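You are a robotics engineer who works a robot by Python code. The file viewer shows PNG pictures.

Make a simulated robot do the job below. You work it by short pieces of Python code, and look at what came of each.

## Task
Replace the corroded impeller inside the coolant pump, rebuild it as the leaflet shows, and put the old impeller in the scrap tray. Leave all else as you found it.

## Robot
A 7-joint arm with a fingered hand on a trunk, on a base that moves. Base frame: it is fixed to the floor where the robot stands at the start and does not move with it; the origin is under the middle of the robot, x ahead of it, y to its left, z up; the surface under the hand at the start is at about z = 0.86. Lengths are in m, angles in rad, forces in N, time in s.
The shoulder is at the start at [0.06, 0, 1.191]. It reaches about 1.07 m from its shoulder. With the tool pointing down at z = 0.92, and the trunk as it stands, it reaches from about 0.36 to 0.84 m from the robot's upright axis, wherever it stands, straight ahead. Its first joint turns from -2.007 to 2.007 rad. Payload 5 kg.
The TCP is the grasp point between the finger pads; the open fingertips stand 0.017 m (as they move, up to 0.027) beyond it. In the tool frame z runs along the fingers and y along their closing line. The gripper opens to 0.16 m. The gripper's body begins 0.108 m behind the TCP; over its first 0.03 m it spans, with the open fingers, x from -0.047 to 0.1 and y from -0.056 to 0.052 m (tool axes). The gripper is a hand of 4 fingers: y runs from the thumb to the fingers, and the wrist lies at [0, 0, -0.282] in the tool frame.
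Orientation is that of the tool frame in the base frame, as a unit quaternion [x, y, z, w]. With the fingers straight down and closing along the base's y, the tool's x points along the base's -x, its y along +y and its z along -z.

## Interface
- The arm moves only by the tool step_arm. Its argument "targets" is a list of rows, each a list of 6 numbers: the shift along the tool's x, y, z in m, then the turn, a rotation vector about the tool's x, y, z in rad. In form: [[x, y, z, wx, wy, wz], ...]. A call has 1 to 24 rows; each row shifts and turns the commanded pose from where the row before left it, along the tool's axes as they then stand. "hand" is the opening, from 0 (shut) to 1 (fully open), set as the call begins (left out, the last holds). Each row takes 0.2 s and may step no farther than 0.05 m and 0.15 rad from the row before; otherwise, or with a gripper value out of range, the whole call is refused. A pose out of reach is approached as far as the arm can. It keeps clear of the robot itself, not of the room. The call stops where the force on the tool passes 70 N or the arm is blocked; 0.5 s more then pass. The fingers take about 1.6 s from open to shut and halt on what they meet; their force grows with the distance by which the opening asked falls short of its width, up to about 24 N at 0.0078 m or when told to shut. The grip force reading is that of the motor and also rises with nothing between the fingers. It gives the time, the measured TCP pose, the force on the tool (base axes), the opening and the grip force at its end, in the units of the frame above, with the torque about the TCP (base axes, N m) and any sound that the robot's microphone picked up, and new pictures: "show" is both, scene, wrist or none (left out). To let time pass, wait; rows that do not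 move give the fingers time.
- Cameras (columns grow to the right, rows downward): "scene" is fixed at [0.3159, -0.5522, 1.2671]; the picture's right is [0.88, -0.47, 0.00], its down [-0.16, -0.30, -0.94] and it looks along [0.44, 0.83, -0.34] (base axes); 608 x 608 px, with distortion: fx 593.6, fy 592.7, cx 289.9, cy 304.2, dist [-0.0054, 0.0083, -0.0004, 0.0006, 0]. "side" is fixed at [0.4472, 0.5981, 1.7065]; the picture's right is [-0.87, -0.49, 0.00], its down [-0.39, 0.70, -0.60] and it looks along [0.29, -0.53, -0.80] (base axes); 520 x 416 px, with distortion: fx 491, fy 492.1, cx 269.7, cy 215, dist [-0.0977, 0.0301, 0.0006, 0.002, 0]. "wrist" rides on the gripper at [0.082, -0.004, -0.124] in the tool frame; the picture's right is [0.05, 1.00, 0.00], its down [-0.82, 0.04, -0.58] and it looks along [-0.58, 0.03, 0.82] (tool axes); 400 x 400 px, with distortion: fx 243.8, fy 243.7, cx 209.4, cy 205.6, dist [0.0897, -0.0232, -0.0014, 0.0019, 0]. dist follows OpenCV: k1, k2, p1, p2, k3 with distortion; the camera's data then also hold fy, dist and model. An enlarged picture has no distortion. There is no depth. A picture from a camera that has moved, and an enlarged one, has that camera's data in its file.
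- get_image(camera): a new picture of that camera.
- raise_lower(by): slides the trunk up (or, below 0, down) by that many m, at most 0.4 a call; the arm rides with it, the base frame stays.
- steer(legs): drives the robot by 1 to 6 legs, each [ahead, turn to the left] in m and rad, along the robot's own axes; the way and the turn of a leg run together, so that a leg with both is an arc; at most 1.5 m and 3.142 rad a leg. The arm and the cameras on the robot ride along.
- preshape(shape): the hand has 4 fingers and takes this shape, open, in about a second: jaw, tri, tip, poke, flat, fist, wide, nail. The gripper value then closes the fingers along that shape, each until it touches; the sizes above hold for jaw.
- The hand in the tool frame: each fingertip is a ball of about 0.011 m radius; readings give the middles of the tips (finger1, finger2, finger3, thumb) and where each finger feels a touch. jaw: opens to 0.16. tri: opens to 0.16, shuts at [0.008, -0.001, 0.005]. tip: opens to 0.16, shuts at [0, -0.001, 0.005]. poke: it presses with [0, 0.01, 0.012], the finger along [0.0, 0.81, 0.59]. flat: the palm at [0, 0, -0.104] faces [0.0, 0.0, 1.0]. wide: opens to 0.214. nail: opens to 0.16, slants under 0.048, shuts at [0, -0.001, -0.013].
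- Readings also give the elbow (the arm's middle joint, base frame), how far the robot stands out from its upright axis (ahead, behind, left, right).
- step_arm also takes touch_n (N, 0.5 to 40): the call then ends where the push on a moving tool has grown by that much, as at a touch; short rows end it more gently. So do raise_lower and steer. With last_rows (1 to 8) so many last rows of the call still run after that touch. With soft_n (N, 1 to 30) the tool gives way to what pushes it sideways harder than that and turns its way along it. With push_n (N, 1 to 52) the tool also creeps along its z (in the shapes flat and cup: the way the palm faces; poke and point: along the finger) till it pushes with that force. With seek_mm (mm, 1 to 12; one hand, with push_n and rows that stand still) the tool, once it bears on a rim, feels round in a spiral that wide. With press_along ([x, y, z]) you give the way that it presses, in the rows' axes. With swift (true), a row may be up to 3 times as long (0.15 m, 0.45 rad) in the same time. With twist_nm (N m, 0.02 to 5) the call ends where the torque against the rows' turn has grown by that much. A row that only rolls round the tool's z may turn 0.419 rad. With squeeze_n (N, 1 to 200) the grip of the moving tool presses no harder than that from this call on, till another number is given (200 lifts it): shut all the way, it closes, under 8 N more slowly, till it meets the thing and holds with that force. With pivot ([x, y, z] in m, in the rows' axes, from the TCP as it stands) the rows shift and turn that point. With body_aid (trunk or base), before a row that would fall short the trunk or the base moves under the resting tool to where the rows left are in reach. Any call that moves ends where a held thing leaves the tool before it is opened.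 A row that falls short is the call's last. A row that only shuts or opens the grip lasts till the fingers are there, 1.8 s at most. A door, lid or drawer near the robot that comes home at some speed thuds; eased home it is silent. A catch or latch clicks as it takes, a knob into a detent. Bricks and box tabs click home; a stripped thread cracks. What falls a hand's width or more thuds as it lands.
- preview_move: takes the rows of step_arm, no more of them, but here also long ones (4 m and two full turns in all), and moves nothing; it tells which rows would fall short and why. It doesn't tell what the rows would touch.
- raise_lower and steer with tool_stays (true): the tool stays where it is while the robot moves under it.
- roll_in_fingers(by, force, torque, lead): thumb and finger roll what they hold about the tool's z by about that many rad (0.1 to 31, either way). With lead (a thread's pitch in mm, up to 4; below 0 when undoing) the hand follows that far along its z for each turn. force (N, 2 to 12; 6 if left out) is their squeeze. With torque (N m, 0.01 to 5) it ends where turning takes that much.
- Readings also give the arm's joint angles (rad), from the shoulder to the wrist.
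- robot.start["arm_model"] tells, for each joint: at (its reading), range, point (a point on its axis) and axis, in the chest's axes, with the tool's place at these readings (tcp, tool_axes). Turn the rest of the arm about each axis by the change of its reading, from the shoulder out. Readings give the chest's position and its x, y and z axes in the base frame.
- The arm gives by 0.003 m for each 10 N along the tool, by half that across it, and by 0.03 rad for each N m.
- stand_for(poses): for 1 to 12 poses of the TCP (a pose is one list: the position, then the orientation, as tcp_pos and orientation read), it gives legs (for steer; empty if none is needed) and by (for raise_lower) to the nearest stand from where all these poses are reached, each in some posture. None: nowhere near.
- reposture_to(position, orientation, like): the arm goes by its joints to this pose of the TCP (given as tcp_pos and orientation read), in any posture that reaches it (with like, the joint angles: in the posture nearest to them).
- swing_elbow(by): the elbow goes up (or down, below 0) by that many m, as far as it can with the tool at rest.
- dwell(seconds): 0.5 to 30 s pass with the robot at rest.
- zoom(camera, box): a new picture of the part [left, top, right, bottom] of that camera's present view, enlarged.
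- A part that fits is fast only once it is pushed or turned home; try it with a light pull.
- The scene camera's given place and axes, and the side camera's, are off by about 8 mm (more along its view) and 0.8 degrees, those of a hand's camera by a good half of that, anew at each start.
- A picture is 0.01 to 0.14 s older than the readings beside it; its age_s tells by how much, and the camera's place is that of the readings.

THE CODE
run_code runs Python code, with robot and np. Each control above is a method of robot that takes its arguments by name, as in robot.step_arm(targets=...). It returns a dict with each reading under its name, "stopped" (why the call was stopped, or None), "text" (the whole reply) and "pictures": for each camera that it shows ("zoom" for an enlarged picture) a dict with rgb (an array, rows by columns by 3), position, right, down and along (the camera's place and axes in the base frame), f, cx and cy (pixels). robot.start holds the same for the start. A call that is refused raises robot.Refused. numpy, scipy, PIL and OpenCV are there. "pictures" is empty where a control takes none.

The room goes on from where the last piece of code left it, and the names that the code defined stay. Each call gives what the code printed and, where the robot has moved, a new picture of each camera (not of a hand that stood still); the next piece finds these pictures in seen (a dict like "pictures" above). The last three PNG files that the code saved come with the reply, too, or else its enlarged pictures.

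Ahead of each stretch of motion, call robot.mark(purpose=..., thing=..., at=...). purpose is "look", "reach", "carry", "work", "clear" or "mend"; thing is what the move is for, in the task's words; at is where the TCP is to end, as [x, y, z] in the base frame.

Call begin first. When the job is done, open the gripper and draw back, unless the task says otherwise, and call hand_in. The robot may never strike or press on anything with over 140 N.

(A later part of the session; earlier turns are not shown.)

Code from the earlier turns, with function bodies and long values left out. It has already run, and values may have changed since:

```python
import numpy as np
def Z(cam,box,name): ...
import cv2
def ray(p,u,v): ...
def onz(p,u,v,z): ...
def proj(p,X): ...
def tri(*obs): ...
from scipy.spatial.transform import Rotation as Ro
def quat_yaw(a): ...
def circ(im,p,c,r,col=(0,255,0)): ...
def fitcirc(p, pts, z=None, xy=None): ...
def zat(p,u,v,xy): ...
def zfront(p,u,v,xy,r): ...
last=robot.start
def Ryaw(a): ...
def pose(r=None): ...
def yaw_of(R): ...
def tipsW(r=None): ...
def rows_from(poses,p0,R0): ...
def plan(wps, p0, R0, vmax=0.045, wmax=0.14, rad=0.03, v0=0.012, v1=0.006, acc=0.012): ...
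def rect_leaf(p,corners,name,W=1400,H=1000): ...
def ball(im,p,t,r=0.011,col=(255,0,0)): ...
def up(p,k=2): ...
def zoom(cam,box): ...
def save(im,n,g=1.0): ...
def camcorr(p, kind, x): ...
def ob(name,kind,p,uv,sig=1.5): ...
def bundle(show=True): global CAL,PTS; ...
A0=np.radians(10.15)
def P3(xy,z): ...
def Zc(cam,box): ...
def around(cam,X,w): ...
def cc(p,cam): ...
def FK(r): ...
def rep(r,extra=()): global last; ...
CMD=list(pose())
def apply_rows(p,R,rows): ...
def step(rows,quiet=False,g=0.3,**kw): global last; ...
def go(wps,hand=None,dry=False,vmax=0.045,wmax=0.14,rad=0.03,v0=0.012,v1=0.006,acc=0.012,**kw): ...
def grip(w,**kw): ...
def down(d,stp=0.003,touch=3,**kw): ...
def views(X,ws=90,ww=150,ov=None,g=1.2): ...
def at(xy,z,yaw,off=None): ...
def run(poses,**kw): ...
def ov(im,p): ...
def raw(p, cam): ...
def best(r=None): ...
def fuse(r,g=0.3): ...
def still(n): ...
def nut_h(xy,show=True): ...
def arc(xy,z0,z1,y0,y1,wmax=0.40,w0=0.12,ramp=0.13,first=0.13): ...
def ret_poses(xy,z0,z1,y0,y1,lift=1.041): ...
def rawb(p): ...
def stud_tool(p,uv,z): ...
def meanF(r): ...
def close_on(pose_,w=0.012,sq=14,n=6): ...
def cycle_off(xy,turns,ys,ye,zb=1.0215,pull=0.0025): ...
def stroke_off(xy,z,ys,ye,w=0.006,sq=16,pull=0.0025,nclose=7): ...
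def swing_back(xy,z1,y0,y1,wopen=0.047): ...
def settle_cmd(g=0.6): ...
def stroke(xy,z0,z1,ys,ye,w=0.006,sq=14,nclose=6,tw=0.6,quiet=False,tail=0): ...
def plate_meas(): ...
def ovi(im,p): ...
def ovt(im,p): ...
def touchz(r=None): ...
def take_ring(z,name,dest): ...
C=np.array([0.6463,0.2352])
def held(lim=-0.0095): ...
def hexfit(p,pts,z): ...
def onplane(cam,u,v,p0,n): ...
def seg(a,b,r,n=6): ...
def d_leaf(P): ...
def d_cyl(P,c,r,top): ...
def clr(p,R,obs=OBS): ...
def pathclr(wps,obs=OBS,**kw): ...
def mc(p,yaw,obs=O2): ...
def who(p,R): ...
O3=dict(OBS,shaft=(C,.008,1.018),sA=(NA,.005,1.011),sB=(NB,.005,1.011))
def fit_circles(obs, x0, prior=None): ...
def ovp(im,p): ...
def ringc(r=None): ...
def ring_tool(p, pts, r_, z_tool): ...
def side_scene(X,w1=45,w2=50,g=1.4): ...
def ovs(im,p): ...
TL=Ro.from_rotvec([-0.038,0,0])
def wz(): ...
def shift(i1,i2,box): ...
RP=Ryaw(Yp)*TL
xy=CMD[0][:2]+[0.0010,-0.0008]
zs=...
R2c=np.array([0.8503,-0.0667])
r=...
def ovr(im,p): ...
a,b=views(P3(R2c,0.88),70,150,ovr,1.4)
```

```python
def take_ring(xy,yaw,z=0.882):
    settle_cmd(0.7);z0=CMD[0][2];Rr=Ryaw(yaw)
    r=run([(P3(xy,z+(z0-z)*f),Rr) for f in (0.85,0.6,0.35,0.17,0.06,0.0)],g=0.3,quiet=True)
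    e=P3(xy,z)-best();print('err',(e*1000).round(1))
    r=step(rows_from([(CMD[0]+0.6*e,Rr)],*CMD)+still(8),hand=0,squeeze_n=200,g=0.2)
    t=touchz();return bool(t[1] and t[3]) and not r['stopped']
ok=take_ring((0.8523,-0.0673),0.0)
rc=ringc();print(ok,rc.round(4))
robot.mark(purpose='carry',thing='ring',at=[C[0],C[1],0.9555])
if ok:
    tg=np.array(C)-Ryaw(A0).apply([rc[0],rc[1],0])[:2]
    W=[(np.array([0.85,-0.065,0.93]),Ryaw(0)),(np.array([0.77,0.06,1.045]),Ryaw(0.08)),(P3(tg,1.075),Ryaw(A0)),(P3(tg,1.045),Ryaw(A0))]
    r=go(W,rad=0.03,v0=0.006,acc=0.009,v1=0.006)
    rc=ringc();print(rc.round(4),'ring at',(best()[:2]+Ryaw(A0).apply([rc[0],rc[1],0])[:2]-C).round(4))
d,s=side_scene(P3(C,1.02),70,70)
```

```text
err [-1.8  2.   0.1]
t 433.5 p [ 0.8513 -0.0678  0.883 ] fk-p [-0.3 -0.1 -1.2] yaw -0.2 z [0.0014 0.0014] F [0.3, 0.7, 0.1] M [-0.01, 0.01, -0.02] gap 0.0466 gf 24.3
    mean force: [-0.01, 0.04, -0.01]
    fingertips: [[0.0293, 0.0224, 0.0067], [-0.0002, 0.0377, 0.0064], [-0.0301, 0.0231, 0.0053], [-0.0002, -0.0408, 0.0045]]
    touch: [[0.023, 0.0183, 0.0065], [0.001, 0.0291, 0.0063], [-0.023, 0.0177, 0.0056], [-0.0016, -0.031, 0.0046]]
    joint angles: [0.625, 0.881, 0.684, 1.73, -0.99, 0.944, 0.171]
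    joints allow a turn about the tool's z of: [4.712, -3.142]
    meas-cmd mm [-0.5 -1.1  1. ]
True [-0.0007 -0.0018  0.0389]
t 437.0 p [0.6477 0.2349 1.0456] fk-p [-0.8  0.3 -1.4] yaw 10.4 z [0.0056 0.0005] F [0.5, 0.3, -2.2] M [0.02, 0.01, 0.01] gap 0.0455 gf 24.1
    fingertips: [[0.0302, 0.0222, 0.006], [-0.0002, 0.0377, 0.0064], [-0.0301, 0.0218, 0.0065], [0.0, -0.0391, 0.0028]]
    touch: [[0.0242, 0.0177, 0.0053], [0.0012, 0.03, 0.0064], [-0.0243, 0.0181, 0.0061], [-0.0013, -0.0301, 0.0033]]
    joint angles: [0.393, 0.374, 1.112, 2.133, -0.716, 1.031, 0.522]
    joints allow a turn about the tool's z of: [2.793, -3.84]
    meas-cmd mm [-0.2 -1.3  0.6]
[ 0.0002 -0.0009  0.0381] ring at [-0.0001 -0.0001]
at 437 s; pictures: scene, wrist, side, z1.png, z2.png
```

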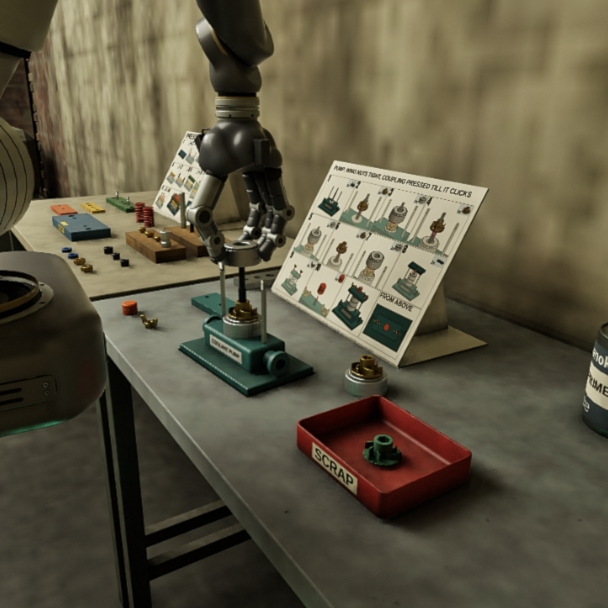

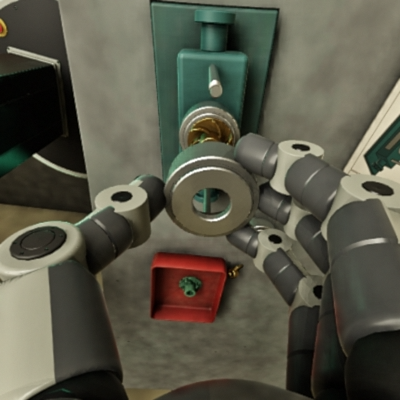

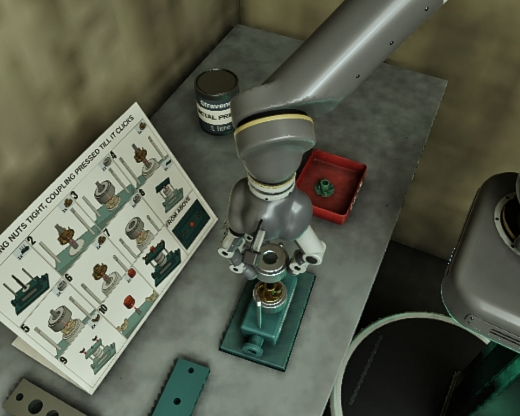

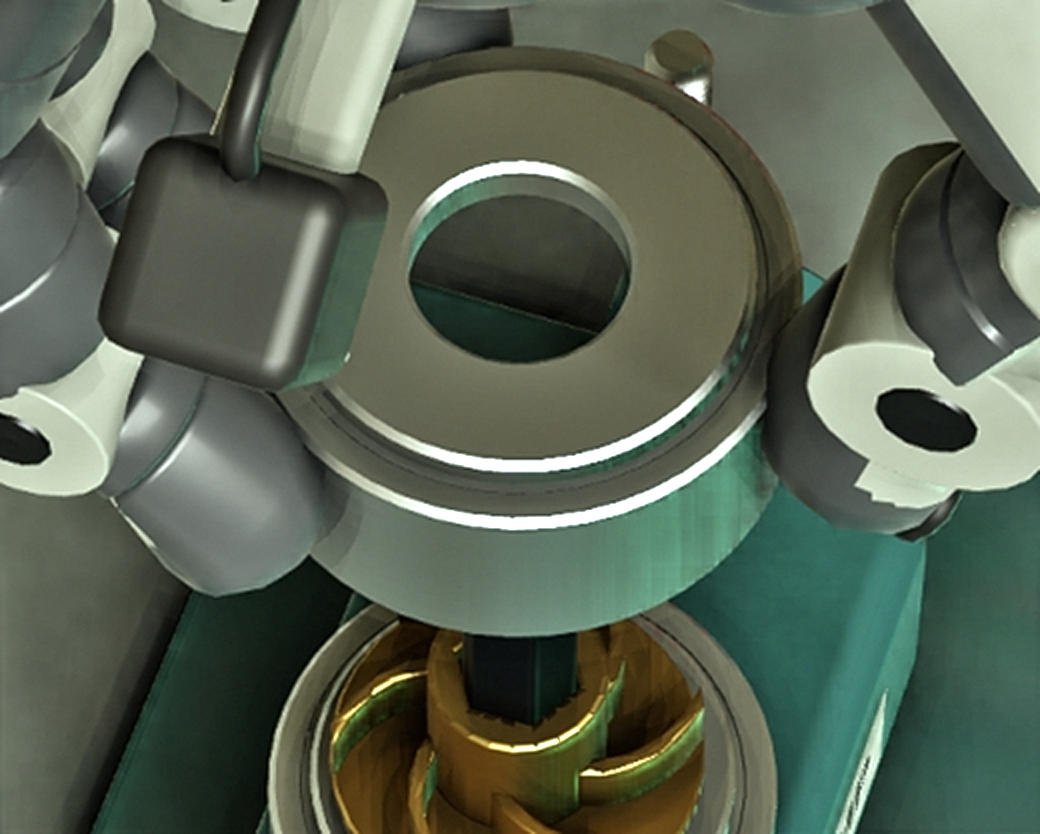

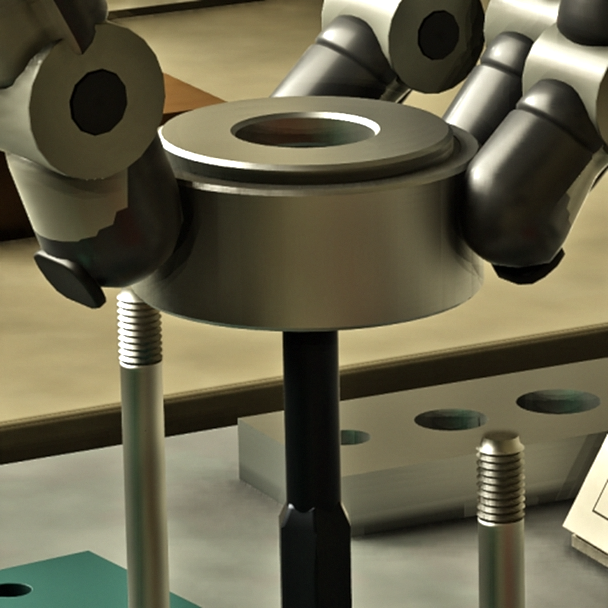

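```python
xy=CMD[0][:2]+[-0.0002,0]
zs=[1.04,1.035,1.03,1.025,1.02,1.015,1.01,1.005,1.0,0.995,0.99,0.985,0.98,0.975,0.970,0.966,0.963,0.960,0.958,0.9565,0.955,0.9535,0.952]
r=run([(P3(xy,z),Ryaw(A0)) for z in zs],touch_n=4.5,g=0.2)
print(r['stopped'],best())
a,b=views(P3(C,0.95),70,170,None,1.4)
```

```text
t 441.5 p [0.6491 0.2365 0.9613] fk-p [-0.6 -0.1  0.3] yaw 10.4 z [0.0056 0.0005] F [0.1, 0.5, -1.1] M [-0.01, -0.02, -0.02] gap 0.0447 gf 24.2
    fingertips: [[0.0302, 0.0222, 0.006], [-0.0002, 0.0377, 0.0064], [-0.0301, 0.0218, 0.0065], [0.0, -0.0391, 0.0028]]
    touch: [[0.0244, 0.018, 0.0061], [0.0009, 0.0304, 0.0067], [-0.0236, 0.0171, 0.0066], [-0.0005, -0.0298, 0.0027]]
    joint angles: [0.222, 0.536, 0.93, 2.18, -0.885, 0.852, 0.756]
    joints allow a turn about the tool's z of: [4.712, -3.84]
    stopped in row 20: the force on the tool changed by as much as was asked; the commanded pose now lies on the row's line, as far along as the tool got
    meas-cmd mm [1.6 0.7 0. ]
stopped in row 20: the force on the tool changed by as much as was asked; the commanded pose now lies on the row's line, as far along as the tool got [0.6485 0.2365 0.9612]
at 441 s; pictures: scene, wrist, side, z1.png, z2.png
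```

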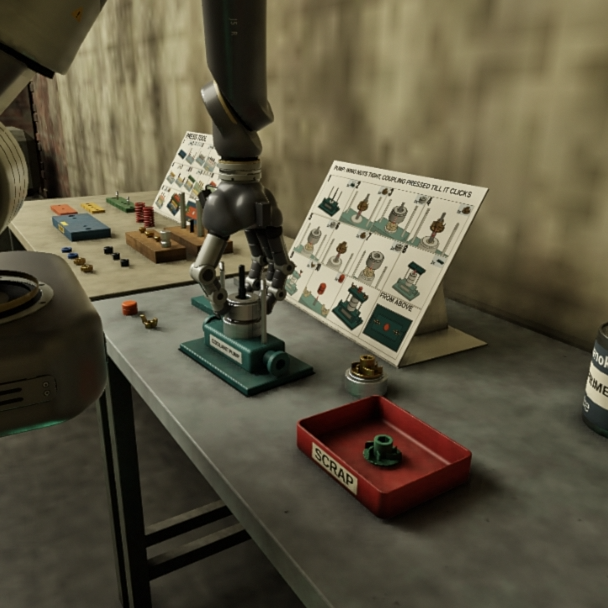

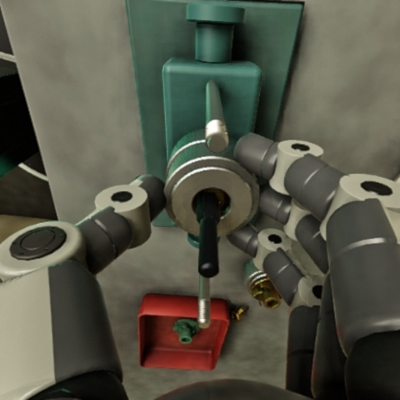

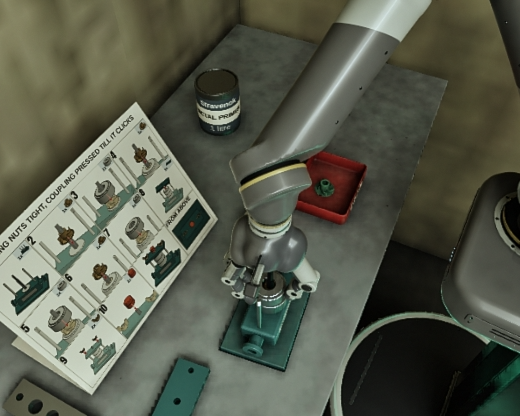

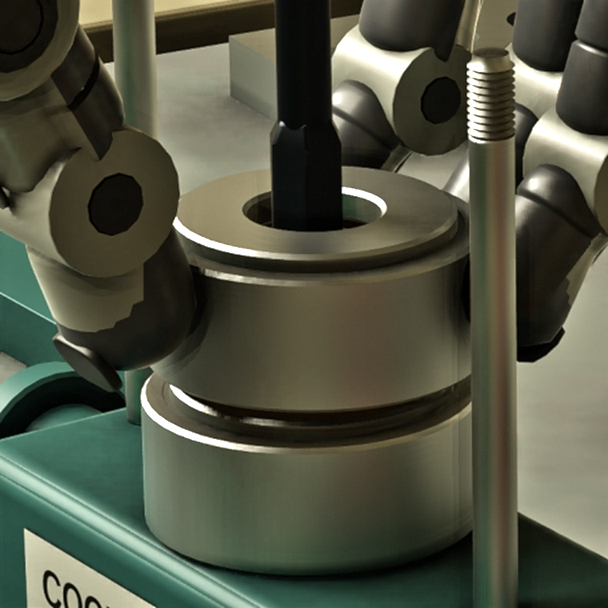

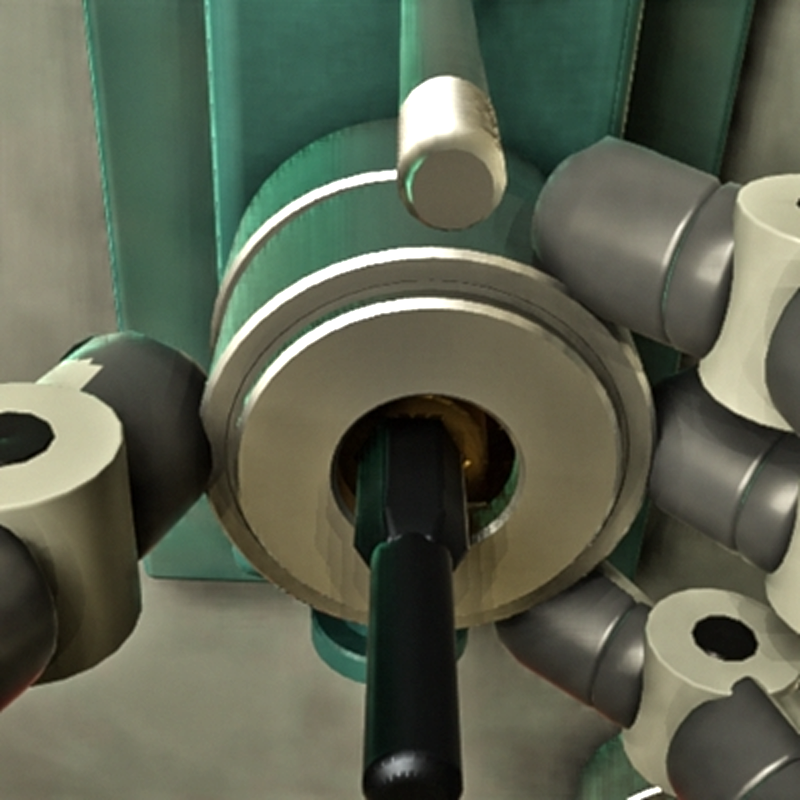

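```python
xy=CMD[0][:2]+[-0.0019,-0.0008]
zs=[0.9615,0.961,0.9595,0.958,0.9565,0.955,0.9535,0.952]
r=run([(P3(xy,z),Ryaw(A0)) for z in zs],touch_n=5,g=0.2)
print(r['stopped'],best())
a,b=views(P3(C,0.95),70,170,None,1.4)
```

```text
t 443.4 p [0.6459 0.2347 0.957 ] fk-p [ 0.1  1.2 -0.6] yaw 10.4 z [0.0069 0.002 ] F [-0.1, -0.8, -2.6] M [0.0, -0.04, 0.03] gap 0.0447 gf 24.0
    fingertips: [[0.0302, 0.0222, 0.006], [-0.0002, 0.0377, 0.0064], [-0.0301, 0.0218, 0.0065], [0.0, -0.0391, 0.0028]]
    touch: [[0.0242, 0.0171, 0.0064], [0.0011, 0.0289, 0.0057], [-0.0245, 0.0166, 0.0059], [-0.0015, -0.03, 0.0028]]
    joint angles: [0.211, 0.539, 0.918, 2.19, -0.892, 0.834, 0.771]
    joints allow a turn about the tool's z of: [4.538, -3.84]
    stopped in row 7: the force on the tool changed by as much as was asked; the commanded pose now lies on the row's line, as far along as the tool got
    meas-cmd mm [ 0.1 -0.5  0. ]
stopped in row 7: the force on the tool changed by as much as was asked; the commanded pose now lies on the row's line, as far along as the tool got [0.6457 0.2353 0.9565]
at 443 s; pictures: scene, wrist, side, z1.png, z2.png
```

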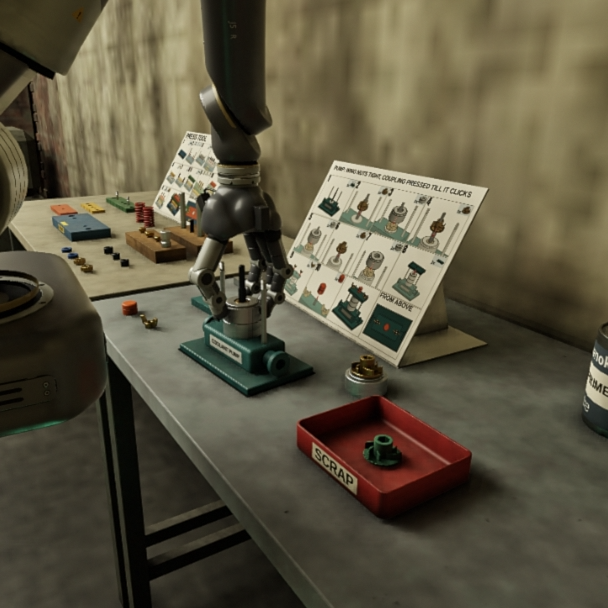

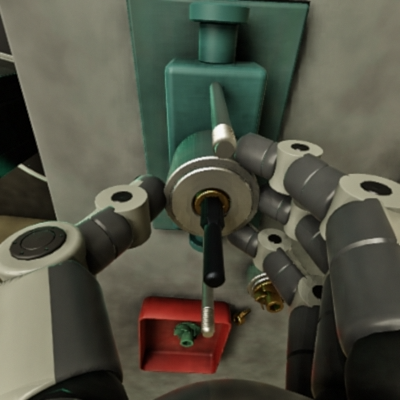

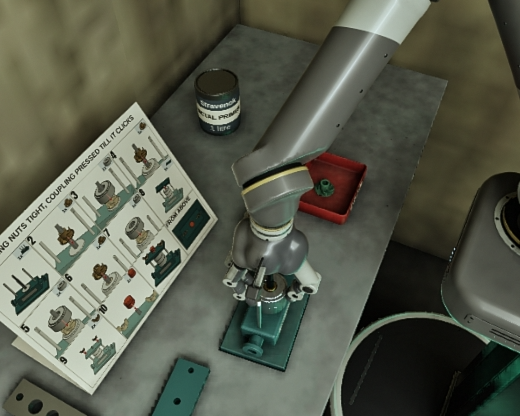

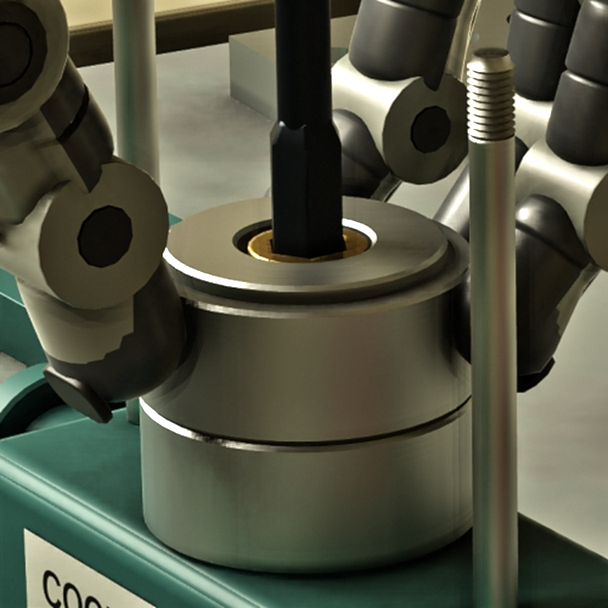

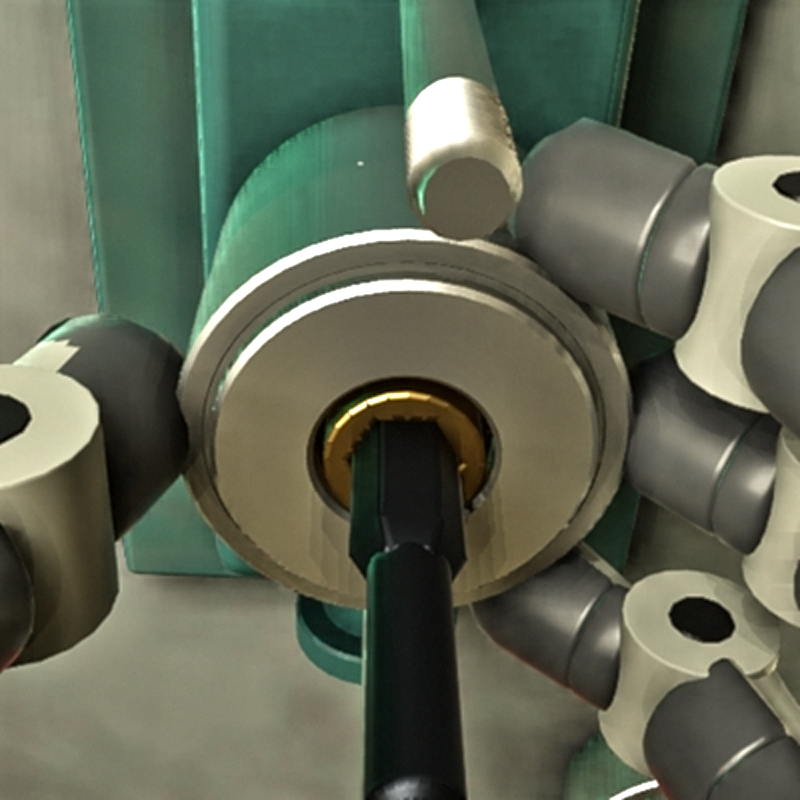

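```python
robot.mark(purpose='clear',thing='ring',at=[C[0],C[1],1.05])
r=step(still(4),hand=0.075/0.16,g=0.3,quiet=True)
a=cc(around('scene',P3(C,0.95),70),'scene');save(a['rgb'],'z3',1.4)
r=go([(P3(CMD[0][:2],1.04),Ryaw(A0)),(np.array([0.67,0.20,1.055]),Ryaw(0.08))],rad=0.015,quiet=True)
r=robot.preshape(shape='nail')
I3=np.array([0.765,0.0715]);Y3=np.radians(-27.6);RT3=Ryaw(Y3)*TL
robot.mark(purpose='reach',thing='impeller',at=[*I3,0.8863])
r=go([(np.array([0.745,0.095,1.04]),Ryaw(-0.38)),(P3(I3,0.98),RT3),(P3(I3,0.915),RT3)],hand=0.048/0.16,vmax=0.028,rad=0.04,v1=0.004,acc=0.007)
def ovs(im,p):
    circ(im,p,[*I3,0.8912],0.022);circ(im,p,[*I3,0.9102],0.0104,(255,0,0))
a,b=views(P3(I3,0.9),70,150,ovs,1.4)
print(best())
```

```text
t 450.7 p [0.763  0.0693 0.9146] fk-p [ 1.5 -0.2 -0.1] yaw -27.6 z [ 0.0303 -0.0191] F [-0.3, 0.3, -0.2] M [0.03, -0.01, 0.0] gap 0.048 gf 0.0
    fingertips: [[0.0306, 0.1237, -0.0156], [0.0001, 0.0339, -0.0104], [-0.0304, 0.1261, -0.0147], [-0.0002, -0.0349, -0.0133]]
    joint angles: [0.401, 0.637, 0.665, 2.053, -0.892, 0.761, 1.021]
    joints allow a turn about the tool's z of: [4.014, -4.189]
    meas-cmd mm [-2.  -2.2 -0.4]
[0.7635 0.0692 0.9143]
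at 451 s; pictures: scene, wrist, side, z3.png, z1.png, z2.png
```

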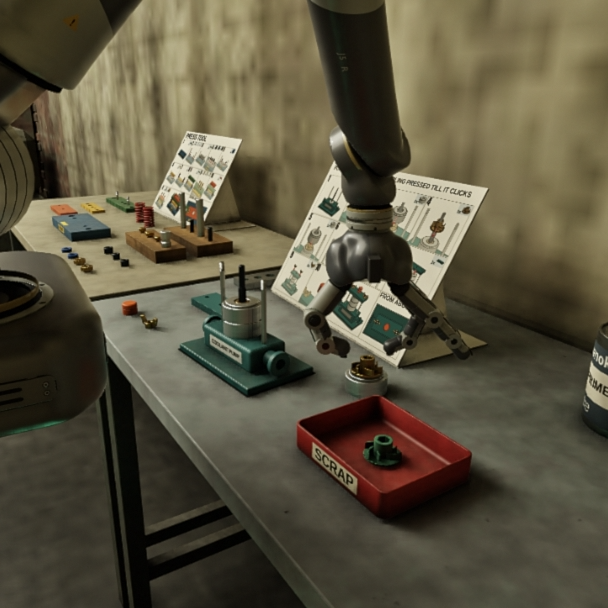

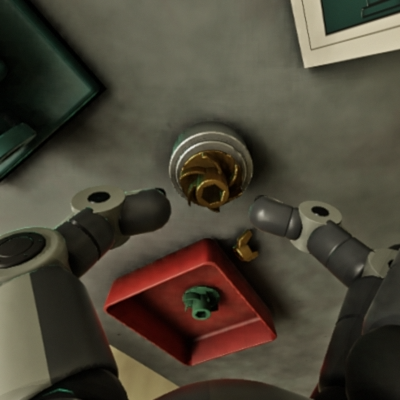

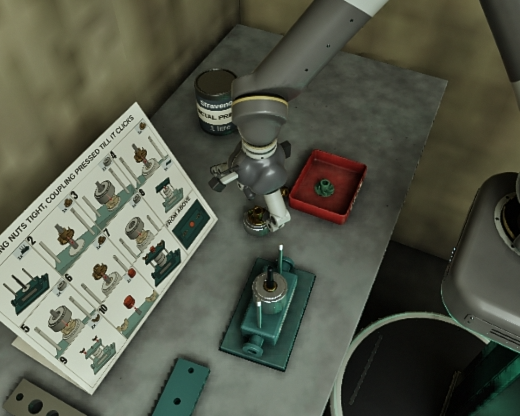

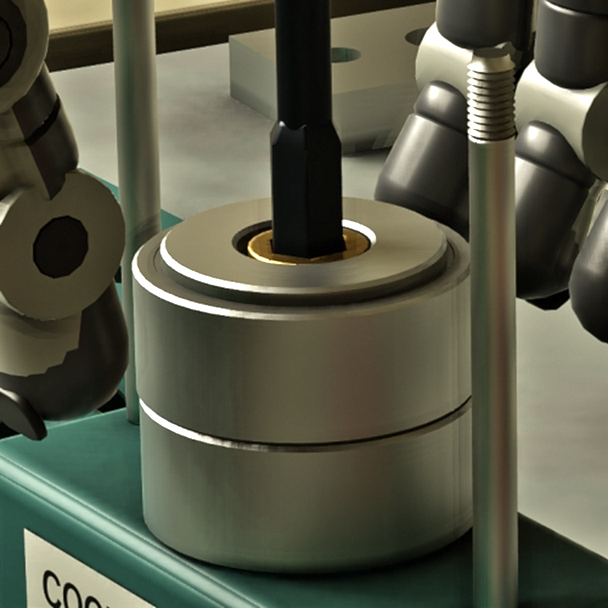

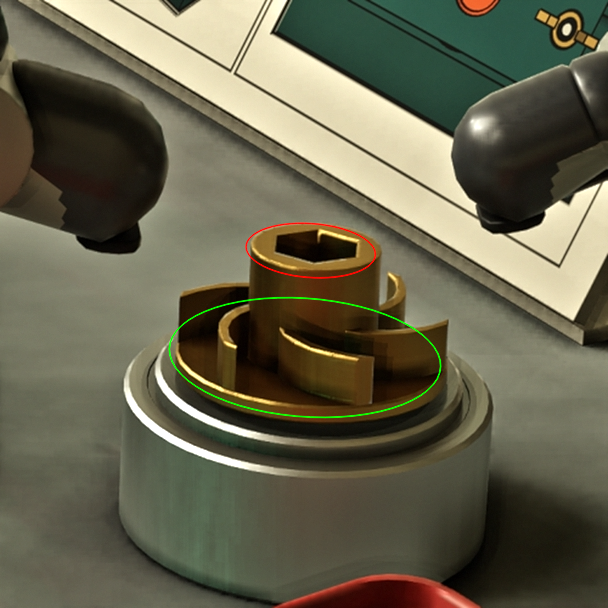

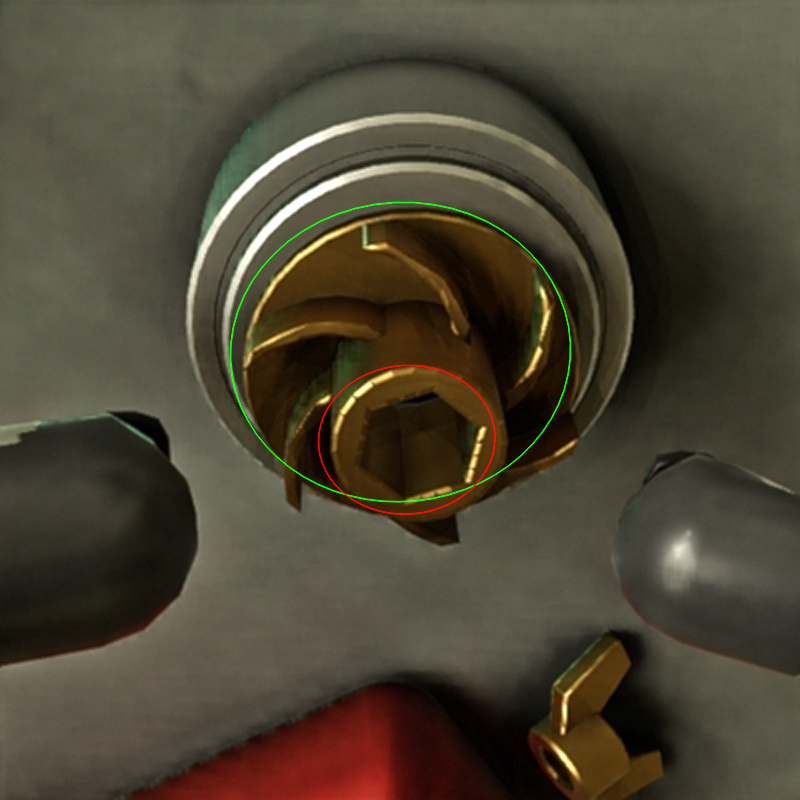

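```python
hubw=[(332,440),(350,398),(385,373),(420,367),(465,377),(497,408),(508,447),(495,490),(460,515),(420,522),(375,513),(342,482)]
discw=[(243,360),(262,290),(320,235),(410,211),(490,226),(550,275),(578,340),(580,390)]
hubs=[(250,244),(270,231),(315,225),(360,234),(381,251),(362,266),(318,270),(270,261)]
discs=[(177,350),(200,377),(260,402),(330,410),(400,403),(445,380)]
for obs in ([(b,hubw,0.0104,0.0243),(b,discw,0.022,0.005)],[(b,hubw,0.0104,0.0243),(b,discw,0.022,0.005),(a,hubs,0.0104,0.0243),(a,discs,0.022,0.005)]):
    x,e=fit_circles(obs,np.array([*I3,0.887,0.001,0.001]));print(x.round(4),round(e,2),np.degrees(x[3:]).round(1))
print(tri((b,420,444),(a,315,247)))
print(hexfit(b,[(355,460),(371,411),(435,393),(486,428),(472,482),(405,501)],0.911))
# hub edge orientation in the scene picture vs a vertical
print(proj(a,P3(I3,0.91))-proj(a,P3(I3,0.89)))
d=cc(up(around('side',P3(I3,0.9),50)),'side');im=d['rgb'].copy()
n=np.array([x[3],x[4],1]);n/=np.linalg.norm(n)
def circ3(im,p,c,n,r,col):
    e1=np.cross([0,1,0],n);e1/=np.linalg.norm(e1);e2=np.cross(n,e1)
    P=np.array([proj(p,c+r*(np.cos(t)*e1+np.sin(t)*e2)) for t in np.linspace(0,2*np.pi,60)]);cv2.polylines(im,[np.round(P*16).astype(np.int32)],True,col,1,cv2.LINE_AA,4)
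circ3(im,d,x[:3]+n*0.0243,n,0.0104,(255,0,0));circ3(im,d,x[:3]+n*0.005,n,0.022,(0,255,0));save(im,'z1',1.6)
im=a['rgb'].copy();circ3(im,a,x[:3]+n*0.0243,n,0.0104,(255,0,0));circ3(im,a,x[:3]+n*0.005,n,0.022,(0,255,0));circ3(im,a,x[:3]+n*0.0133,n,0.022,(0,255,255));save(cv2.resize(im,None,fx=1.5,fy=1.5),'z2',1.6)
```

```text
[0.7656 0.0695 0.8875 0.0353 0.0625] 0.14 [2.  3.6]
[0.7654 0.0691 0.8866 0.0302 0.066 ] 0.19 [1.7 3.8]
(array([0.7661, 0.0711, 0.9107]), [0.0004, 0.0004])
(array([0.7664, 0.0707]), np.float64(52.306976960169926), np.float64(0.007844223182705019))
[   6.3591 -111.3457]
at 451 s; pictures: z1.png, z2.png
```

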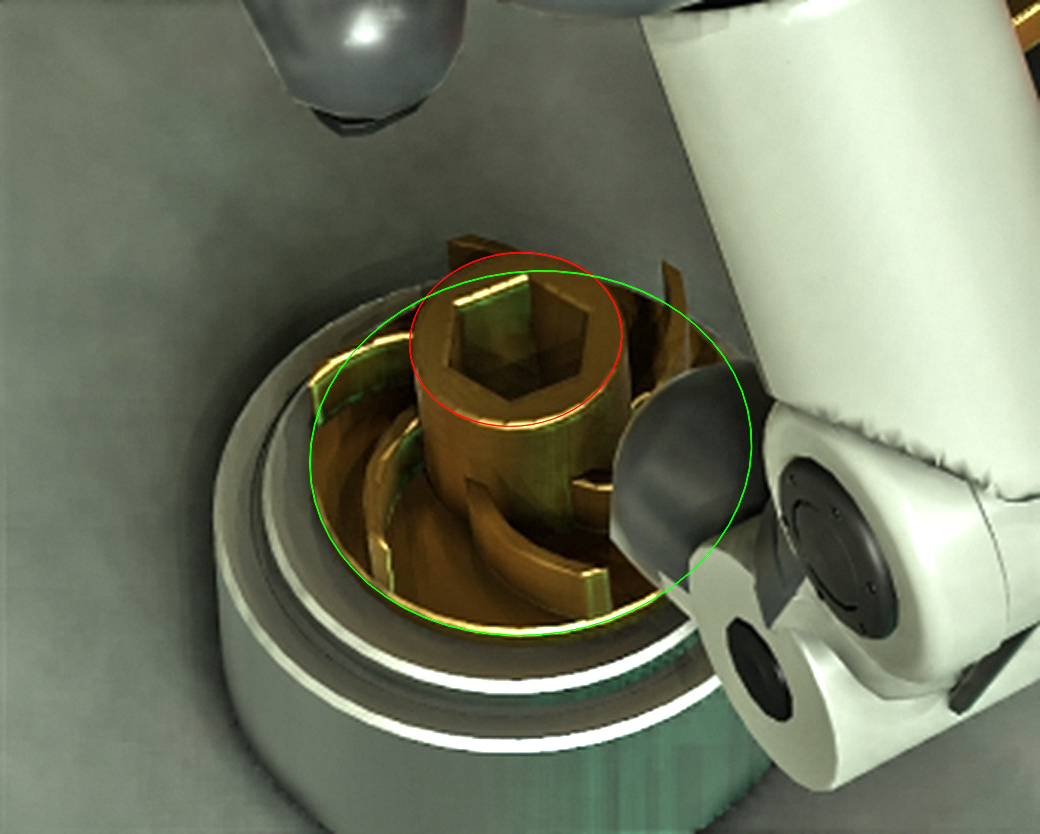

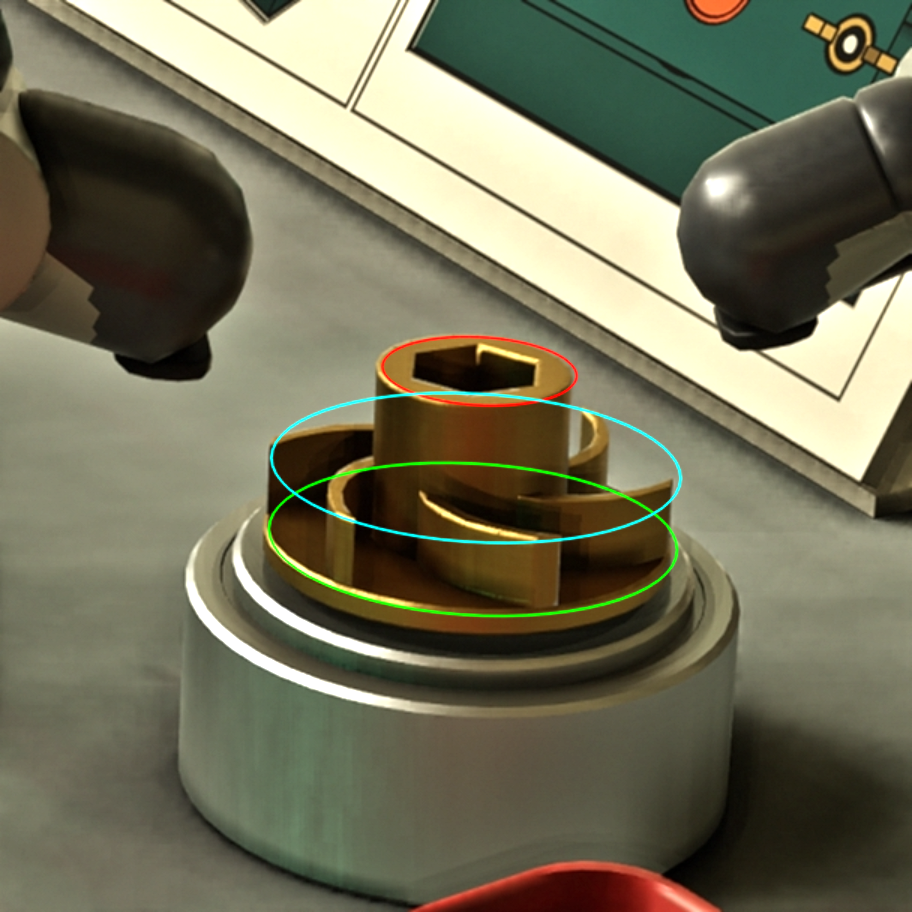

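```python
n3=np.array([0.030,0.064,1]);n3/=np.linalg.norm(n3)
Rt=Ro.from_rotvec(np.cross([0,0,1],n3));Y3=np.radians(-17);RT3=Rt*Ryaw(Y3)*TL
G=np.array([0.7660,0.0692,0.8864])
settle_cmd(0.7);p0,R0=CMD[0].copy(),CMD[1]
rv=(R0.inv()*RT3).as_rotvec()
ps=[]
for z,f in ((0.910,0.35),(0.904,0.75),(0.898,1),(0.893,1),(0.8895,1),(0.8875,1),(0.8864,1)):
    q=G+n3*(z-G[2]);ps.append((np.r_[p0[:2]+(q[:2]-p0[:2])*min(1,f*1.3),z],R0*Ro.from_rotvec(rv*f)))
r=run(ps,g=0.3)
e=G-best();print((e*1000).round(1))
r=step(rows_from([(CMD[0]+0.6*e,RT3)],*CMD)+still(6),hand=0.028/0.16,squeeze_n=12,g=0.1)
print(held(),best())
robot.mark(purpose='carry',thing='impeller',at=[C[0],C[1],0.962])
if held():
    r=run([(CMD[0]+[0,0,dz],RT3) for dz in (0.003,0.008,0.014)],g=0.1);print(held())
a,b=views(P3(I3,0.91),70,150,None,1.4)
```

```text
t 452.4 p [0.7685 0.0714 0.8859] fk-p [-0.7 -1.8  0.1] yaw -16.9 z [ 0.0044 -0.0764] F [0.3, -1.1, 0.6] M [0.01, 0.04, 0.03] gap 0.0479 gf 0.1
    fingertips: [[0.0305, 0.1246, -0.0148], [0.0001, 0.0339, -0.0104], [-0.0304, 0.1261, -0.0147], [-0.0002, -0.0369, -0.0131]]
    joint angles: [0.325, 0.714, 0.616, 2.007, -0.988, 0.801, 0.909]
    joints allow a turn about the tool's z of: [4.189, -4.014]
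    meas-cmd mm [ 2.5  2.2 -0.5]
[-1.9 -1.3  0.6]
t 454.3 p [0.7672 0.0693 0.8855] fk-p [-0.5 -0.6  0.2] yaw -16.9 z [ 0.0044 -0.0764] F [0.8, -0.4, 1.1] M [0.02, -0.01, 0.0] gap 0.0376 gf 11.9
    mean force: [0.46, 0.28, 0.14]
    fingertips: [[0.0301, 0.1028, 0.0008], [0.0005, 0.03, -0.012], [-0.0304, 0.0986, 0.0031], [0.0003, -0.0314, -0.0146]]
    touch: [-, [-0.0005, 0.0222, -0.0112], -, [0.0004, -0.0218, -0.0114]]
    joint angles: [0.325, 0.712, 0.614, 2.011, -0.988, 0.798, 0.911]
    joints allow a turn about the tool's z of: [4.189, -4.014]
    meas-cmd mm [ 1.8  0.5 -1.1]
True [0.7667 0.069  0.8854]
t 455.4 p [0.7669 0.0689 0.9014] fk-p [ 0.8 -1.  -0.2] yaw -16.9 z [ 0.0044 -0.0764] F [0.3, -0.5, -0.7] M [0.01, 0.03, 0.0] gap 0.0377 gf 12.2
    fingertips: [[0.0305, 0.0939, 0.0052], [-0.0002, 0.0288, -0.012], [-0.0299, 0.0946, 0.0042], [0.0003, -0.0314, -0.0146]]
    touch: [-, [-0.0003, 0.0216, -0.0103], -, [-0.0004, -0.0208, -0.012]]
    joint angles: [0.342, 0.682, 0.634, 2.012, -0.965, 0.824, 0.878]
    joints allow a turn about the tool's z of: [4.189, -4.014]
    meas-cmd mm [1.3 0.1 0.9]
True
at 455 s; pictures: scene, wrist, side, z1.png, z2.png
```

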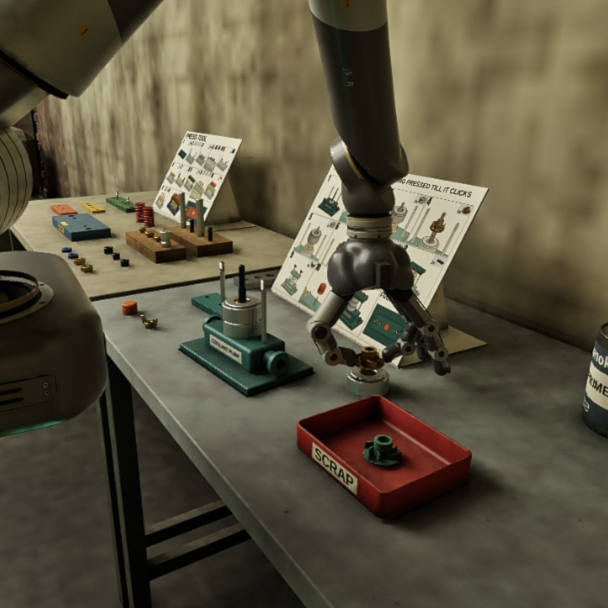

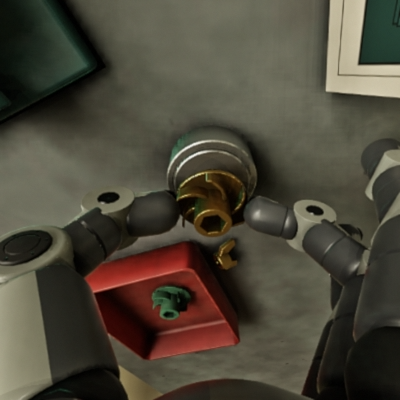

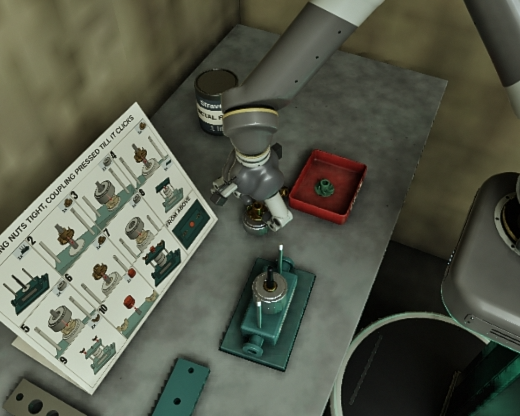

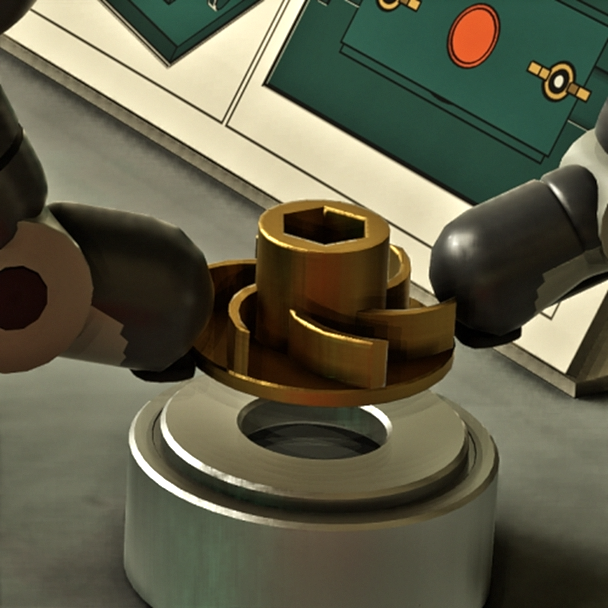

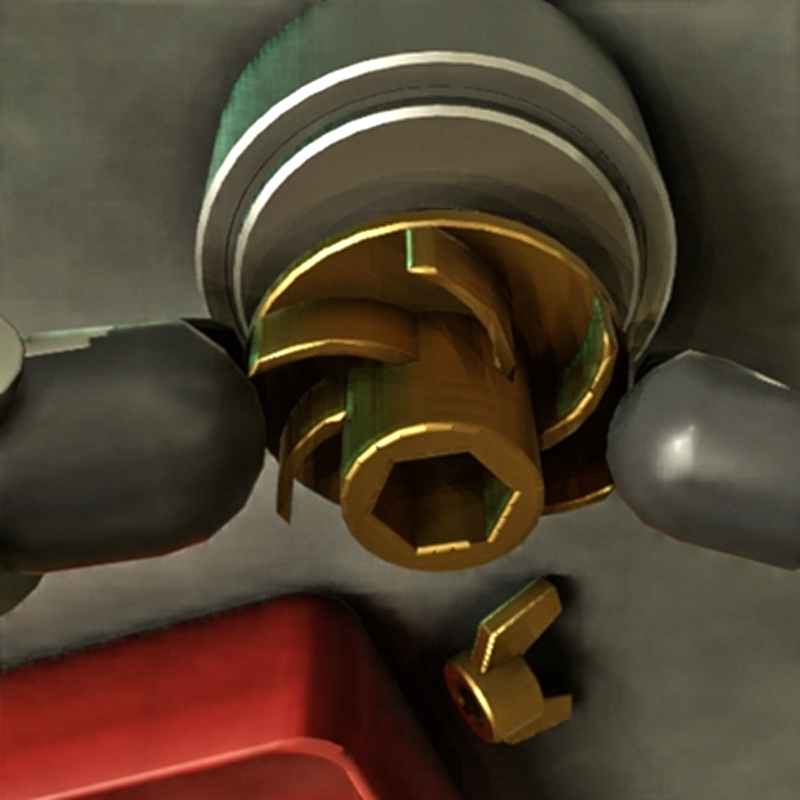

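```python
wN2=cc(up(zoom('wrist',[190,220,257,287])),'wrist')
p,R=pose(last)
hubw=[(341,495),(358,455),(395,430),(440,422),(488,431),(528,462),(543,498),(528,540),(488,565),(440,572),(390,561),(355,532)]
discw=[(247,350),(272,288),(340,232),(435,209),(510,222),(580,265),(618,325),(628,375)]
hubs=[(258,223),(280,206),(323,200),(368,209),(390,229),(370,247),(325,253),(278,243)]
discs=[(200,356),(235,380),(290,393),(340,394),(400,385),(450,357)]
for obs in ([(b,hubw,0.0104,0.0243),(b,discw,0.022,0.005)],[(b,hubw,0.0104,0.0243),(b,discw,0.022,0.005),(a,hubs,0.0104,0.0243),(a,discs,0.022,0.005)]):
    x,e=fit_circles(obs,np.array([*I3,0.9,0.001,0.001]));print(x.round(4),round(e,2),np.degrees(x[3:]).round(1))
hc,ha,hr=hexfit(b,[(372,510),(394,461),(471,452),(520,492),(494,543),(417,553)],x[2]+0.0243);print(hc,ha,hr)
n=np.array([x[3],x[4],1]);n/=np.linalg.norm(n)
it=R.inv().apply(x[:3]-p);print(it.round(4))
Rlev=Ro.from_rotvec(np.cross(n,[0,0,1]))
dy=((10.3-ha+30)%60)-30;print(dy)
RP=Ro.from_rotvec([0,0,np.radians(dy)])*Rlev*R
print(np.degrees(yaw_of(RP)),RP.apply([0,0,1]))
tg=np.array(C)-RP.apply(it)[:2];print(tg)
save(wN2['rgb'],'z3',1.6)
```

```text
[0.7682 0.0688 0.8999 0.0012 0.0091] 0.26 [0.1 0.5]
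[ 0.7685  0.0688  0.8998 -0.0309  0.0174] 0.35 [-1.8  1. ]
[0.7685 0.0685] 55.376260775827156 0.007684307979067335
[0.0005 0.0015 0.0016]
14.923739224172849
-1.9510921982015612 [-0.0104 -0.0639 -0.9979]
[0.6448 0.2349]
at 455 s; pictures: z3.png
```

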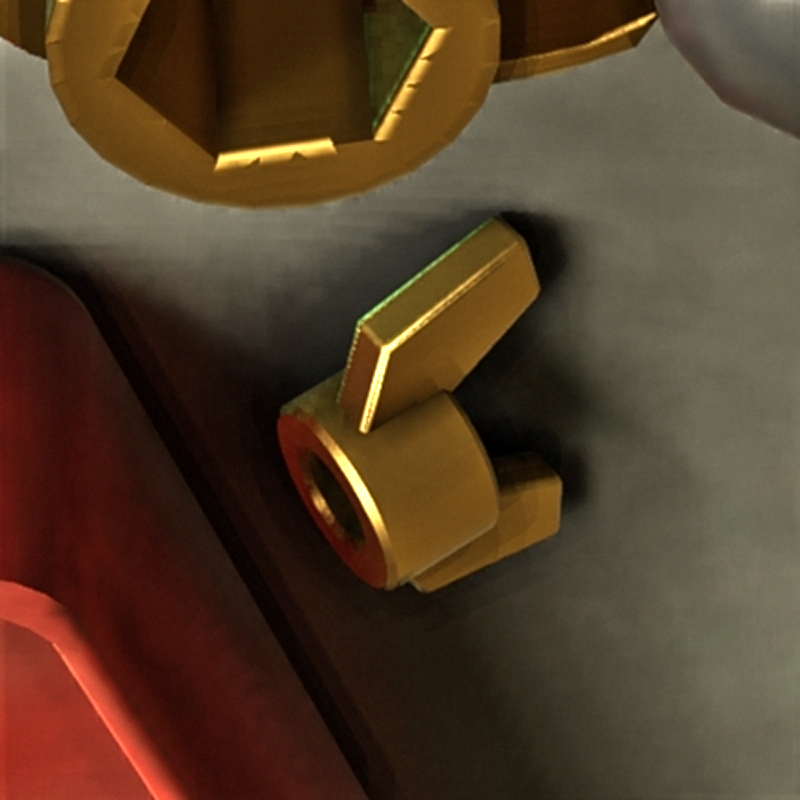

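```python
n=np.array([-0.015,0.013,1]);n/=np.linalg.norm(n)
Rlev=Ro.from_rotvec(np.cross(n,[0,0,1]))
RP=Ro.from_rotvec([0,0,np.radians(dy)])*Rlev*CMD[1]
it=np.array([0.0003,0.0008,0.0016])
tg=np.array(C)-RP.apply(it)[:2];print(tg)
W=[(np.array([0.763,0.072,0.96]),CMD[1]),(np.array([0.735,0.115,1.05]),CMD[1]),(P3(tg,1.06),RP),(P3(tg,1.029),RP)]
ps=plan(W,CMD[0],CMD[1],0.034,0.14,0.03,0.006,0.005,0.007)
print(min(min(v for k,v in clr(p_,R_,O3).items() if k not in('shaft','r2','r3')) for p_,R_ in ps))
r=go(W,vmax=0.034,rad=0.03,v0=0.006,v1=0.004,acc=0.007)
print(best())
b=cc(up(around('wrist',CMD[0]+[0,0,0.005],150)),'wrist');save(b['rgb'],'z3',1.3)
d,s=side_scene(P3(C,1.02),60,50)
```

```text
[0.6455 0.235 ]
20
t 458.6 p [0.646  0.2363 1.03  ] fk-p [-0.1 -0.9 -1.2] yaw -2.0 z [ 0.0116 -0.0638] F [0.5, -0.1, -1.9] M [0.0, 0.0, 0.02] gap 0.0375 gf 12.4
    fingertips: [[0.0305, 0.0939, 0.0052], [-0.0002, 0.0288, -0.012], [-0.0299, 0.0946, 0.0042], [0.0003, -0.0314, -0.0146]]
    touch: [-, [-0.0001, 0.0216, -0.0111], -, [-0.0006, -0.0209, -0.0117]]
    joint angles: [0.227, 0.382, 0.972, 2.119, -0.759, 1.047, 0.789]
    joints allow a turn about the tool's z of: [2.443, -4.014]
    meas-cmd mm [0.5 1.3 1. ]
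[0.6457 0.2359 1.0292]
at 459 s; pictures: scene, wrist, side, z3.png, z1.png, z2.png
```

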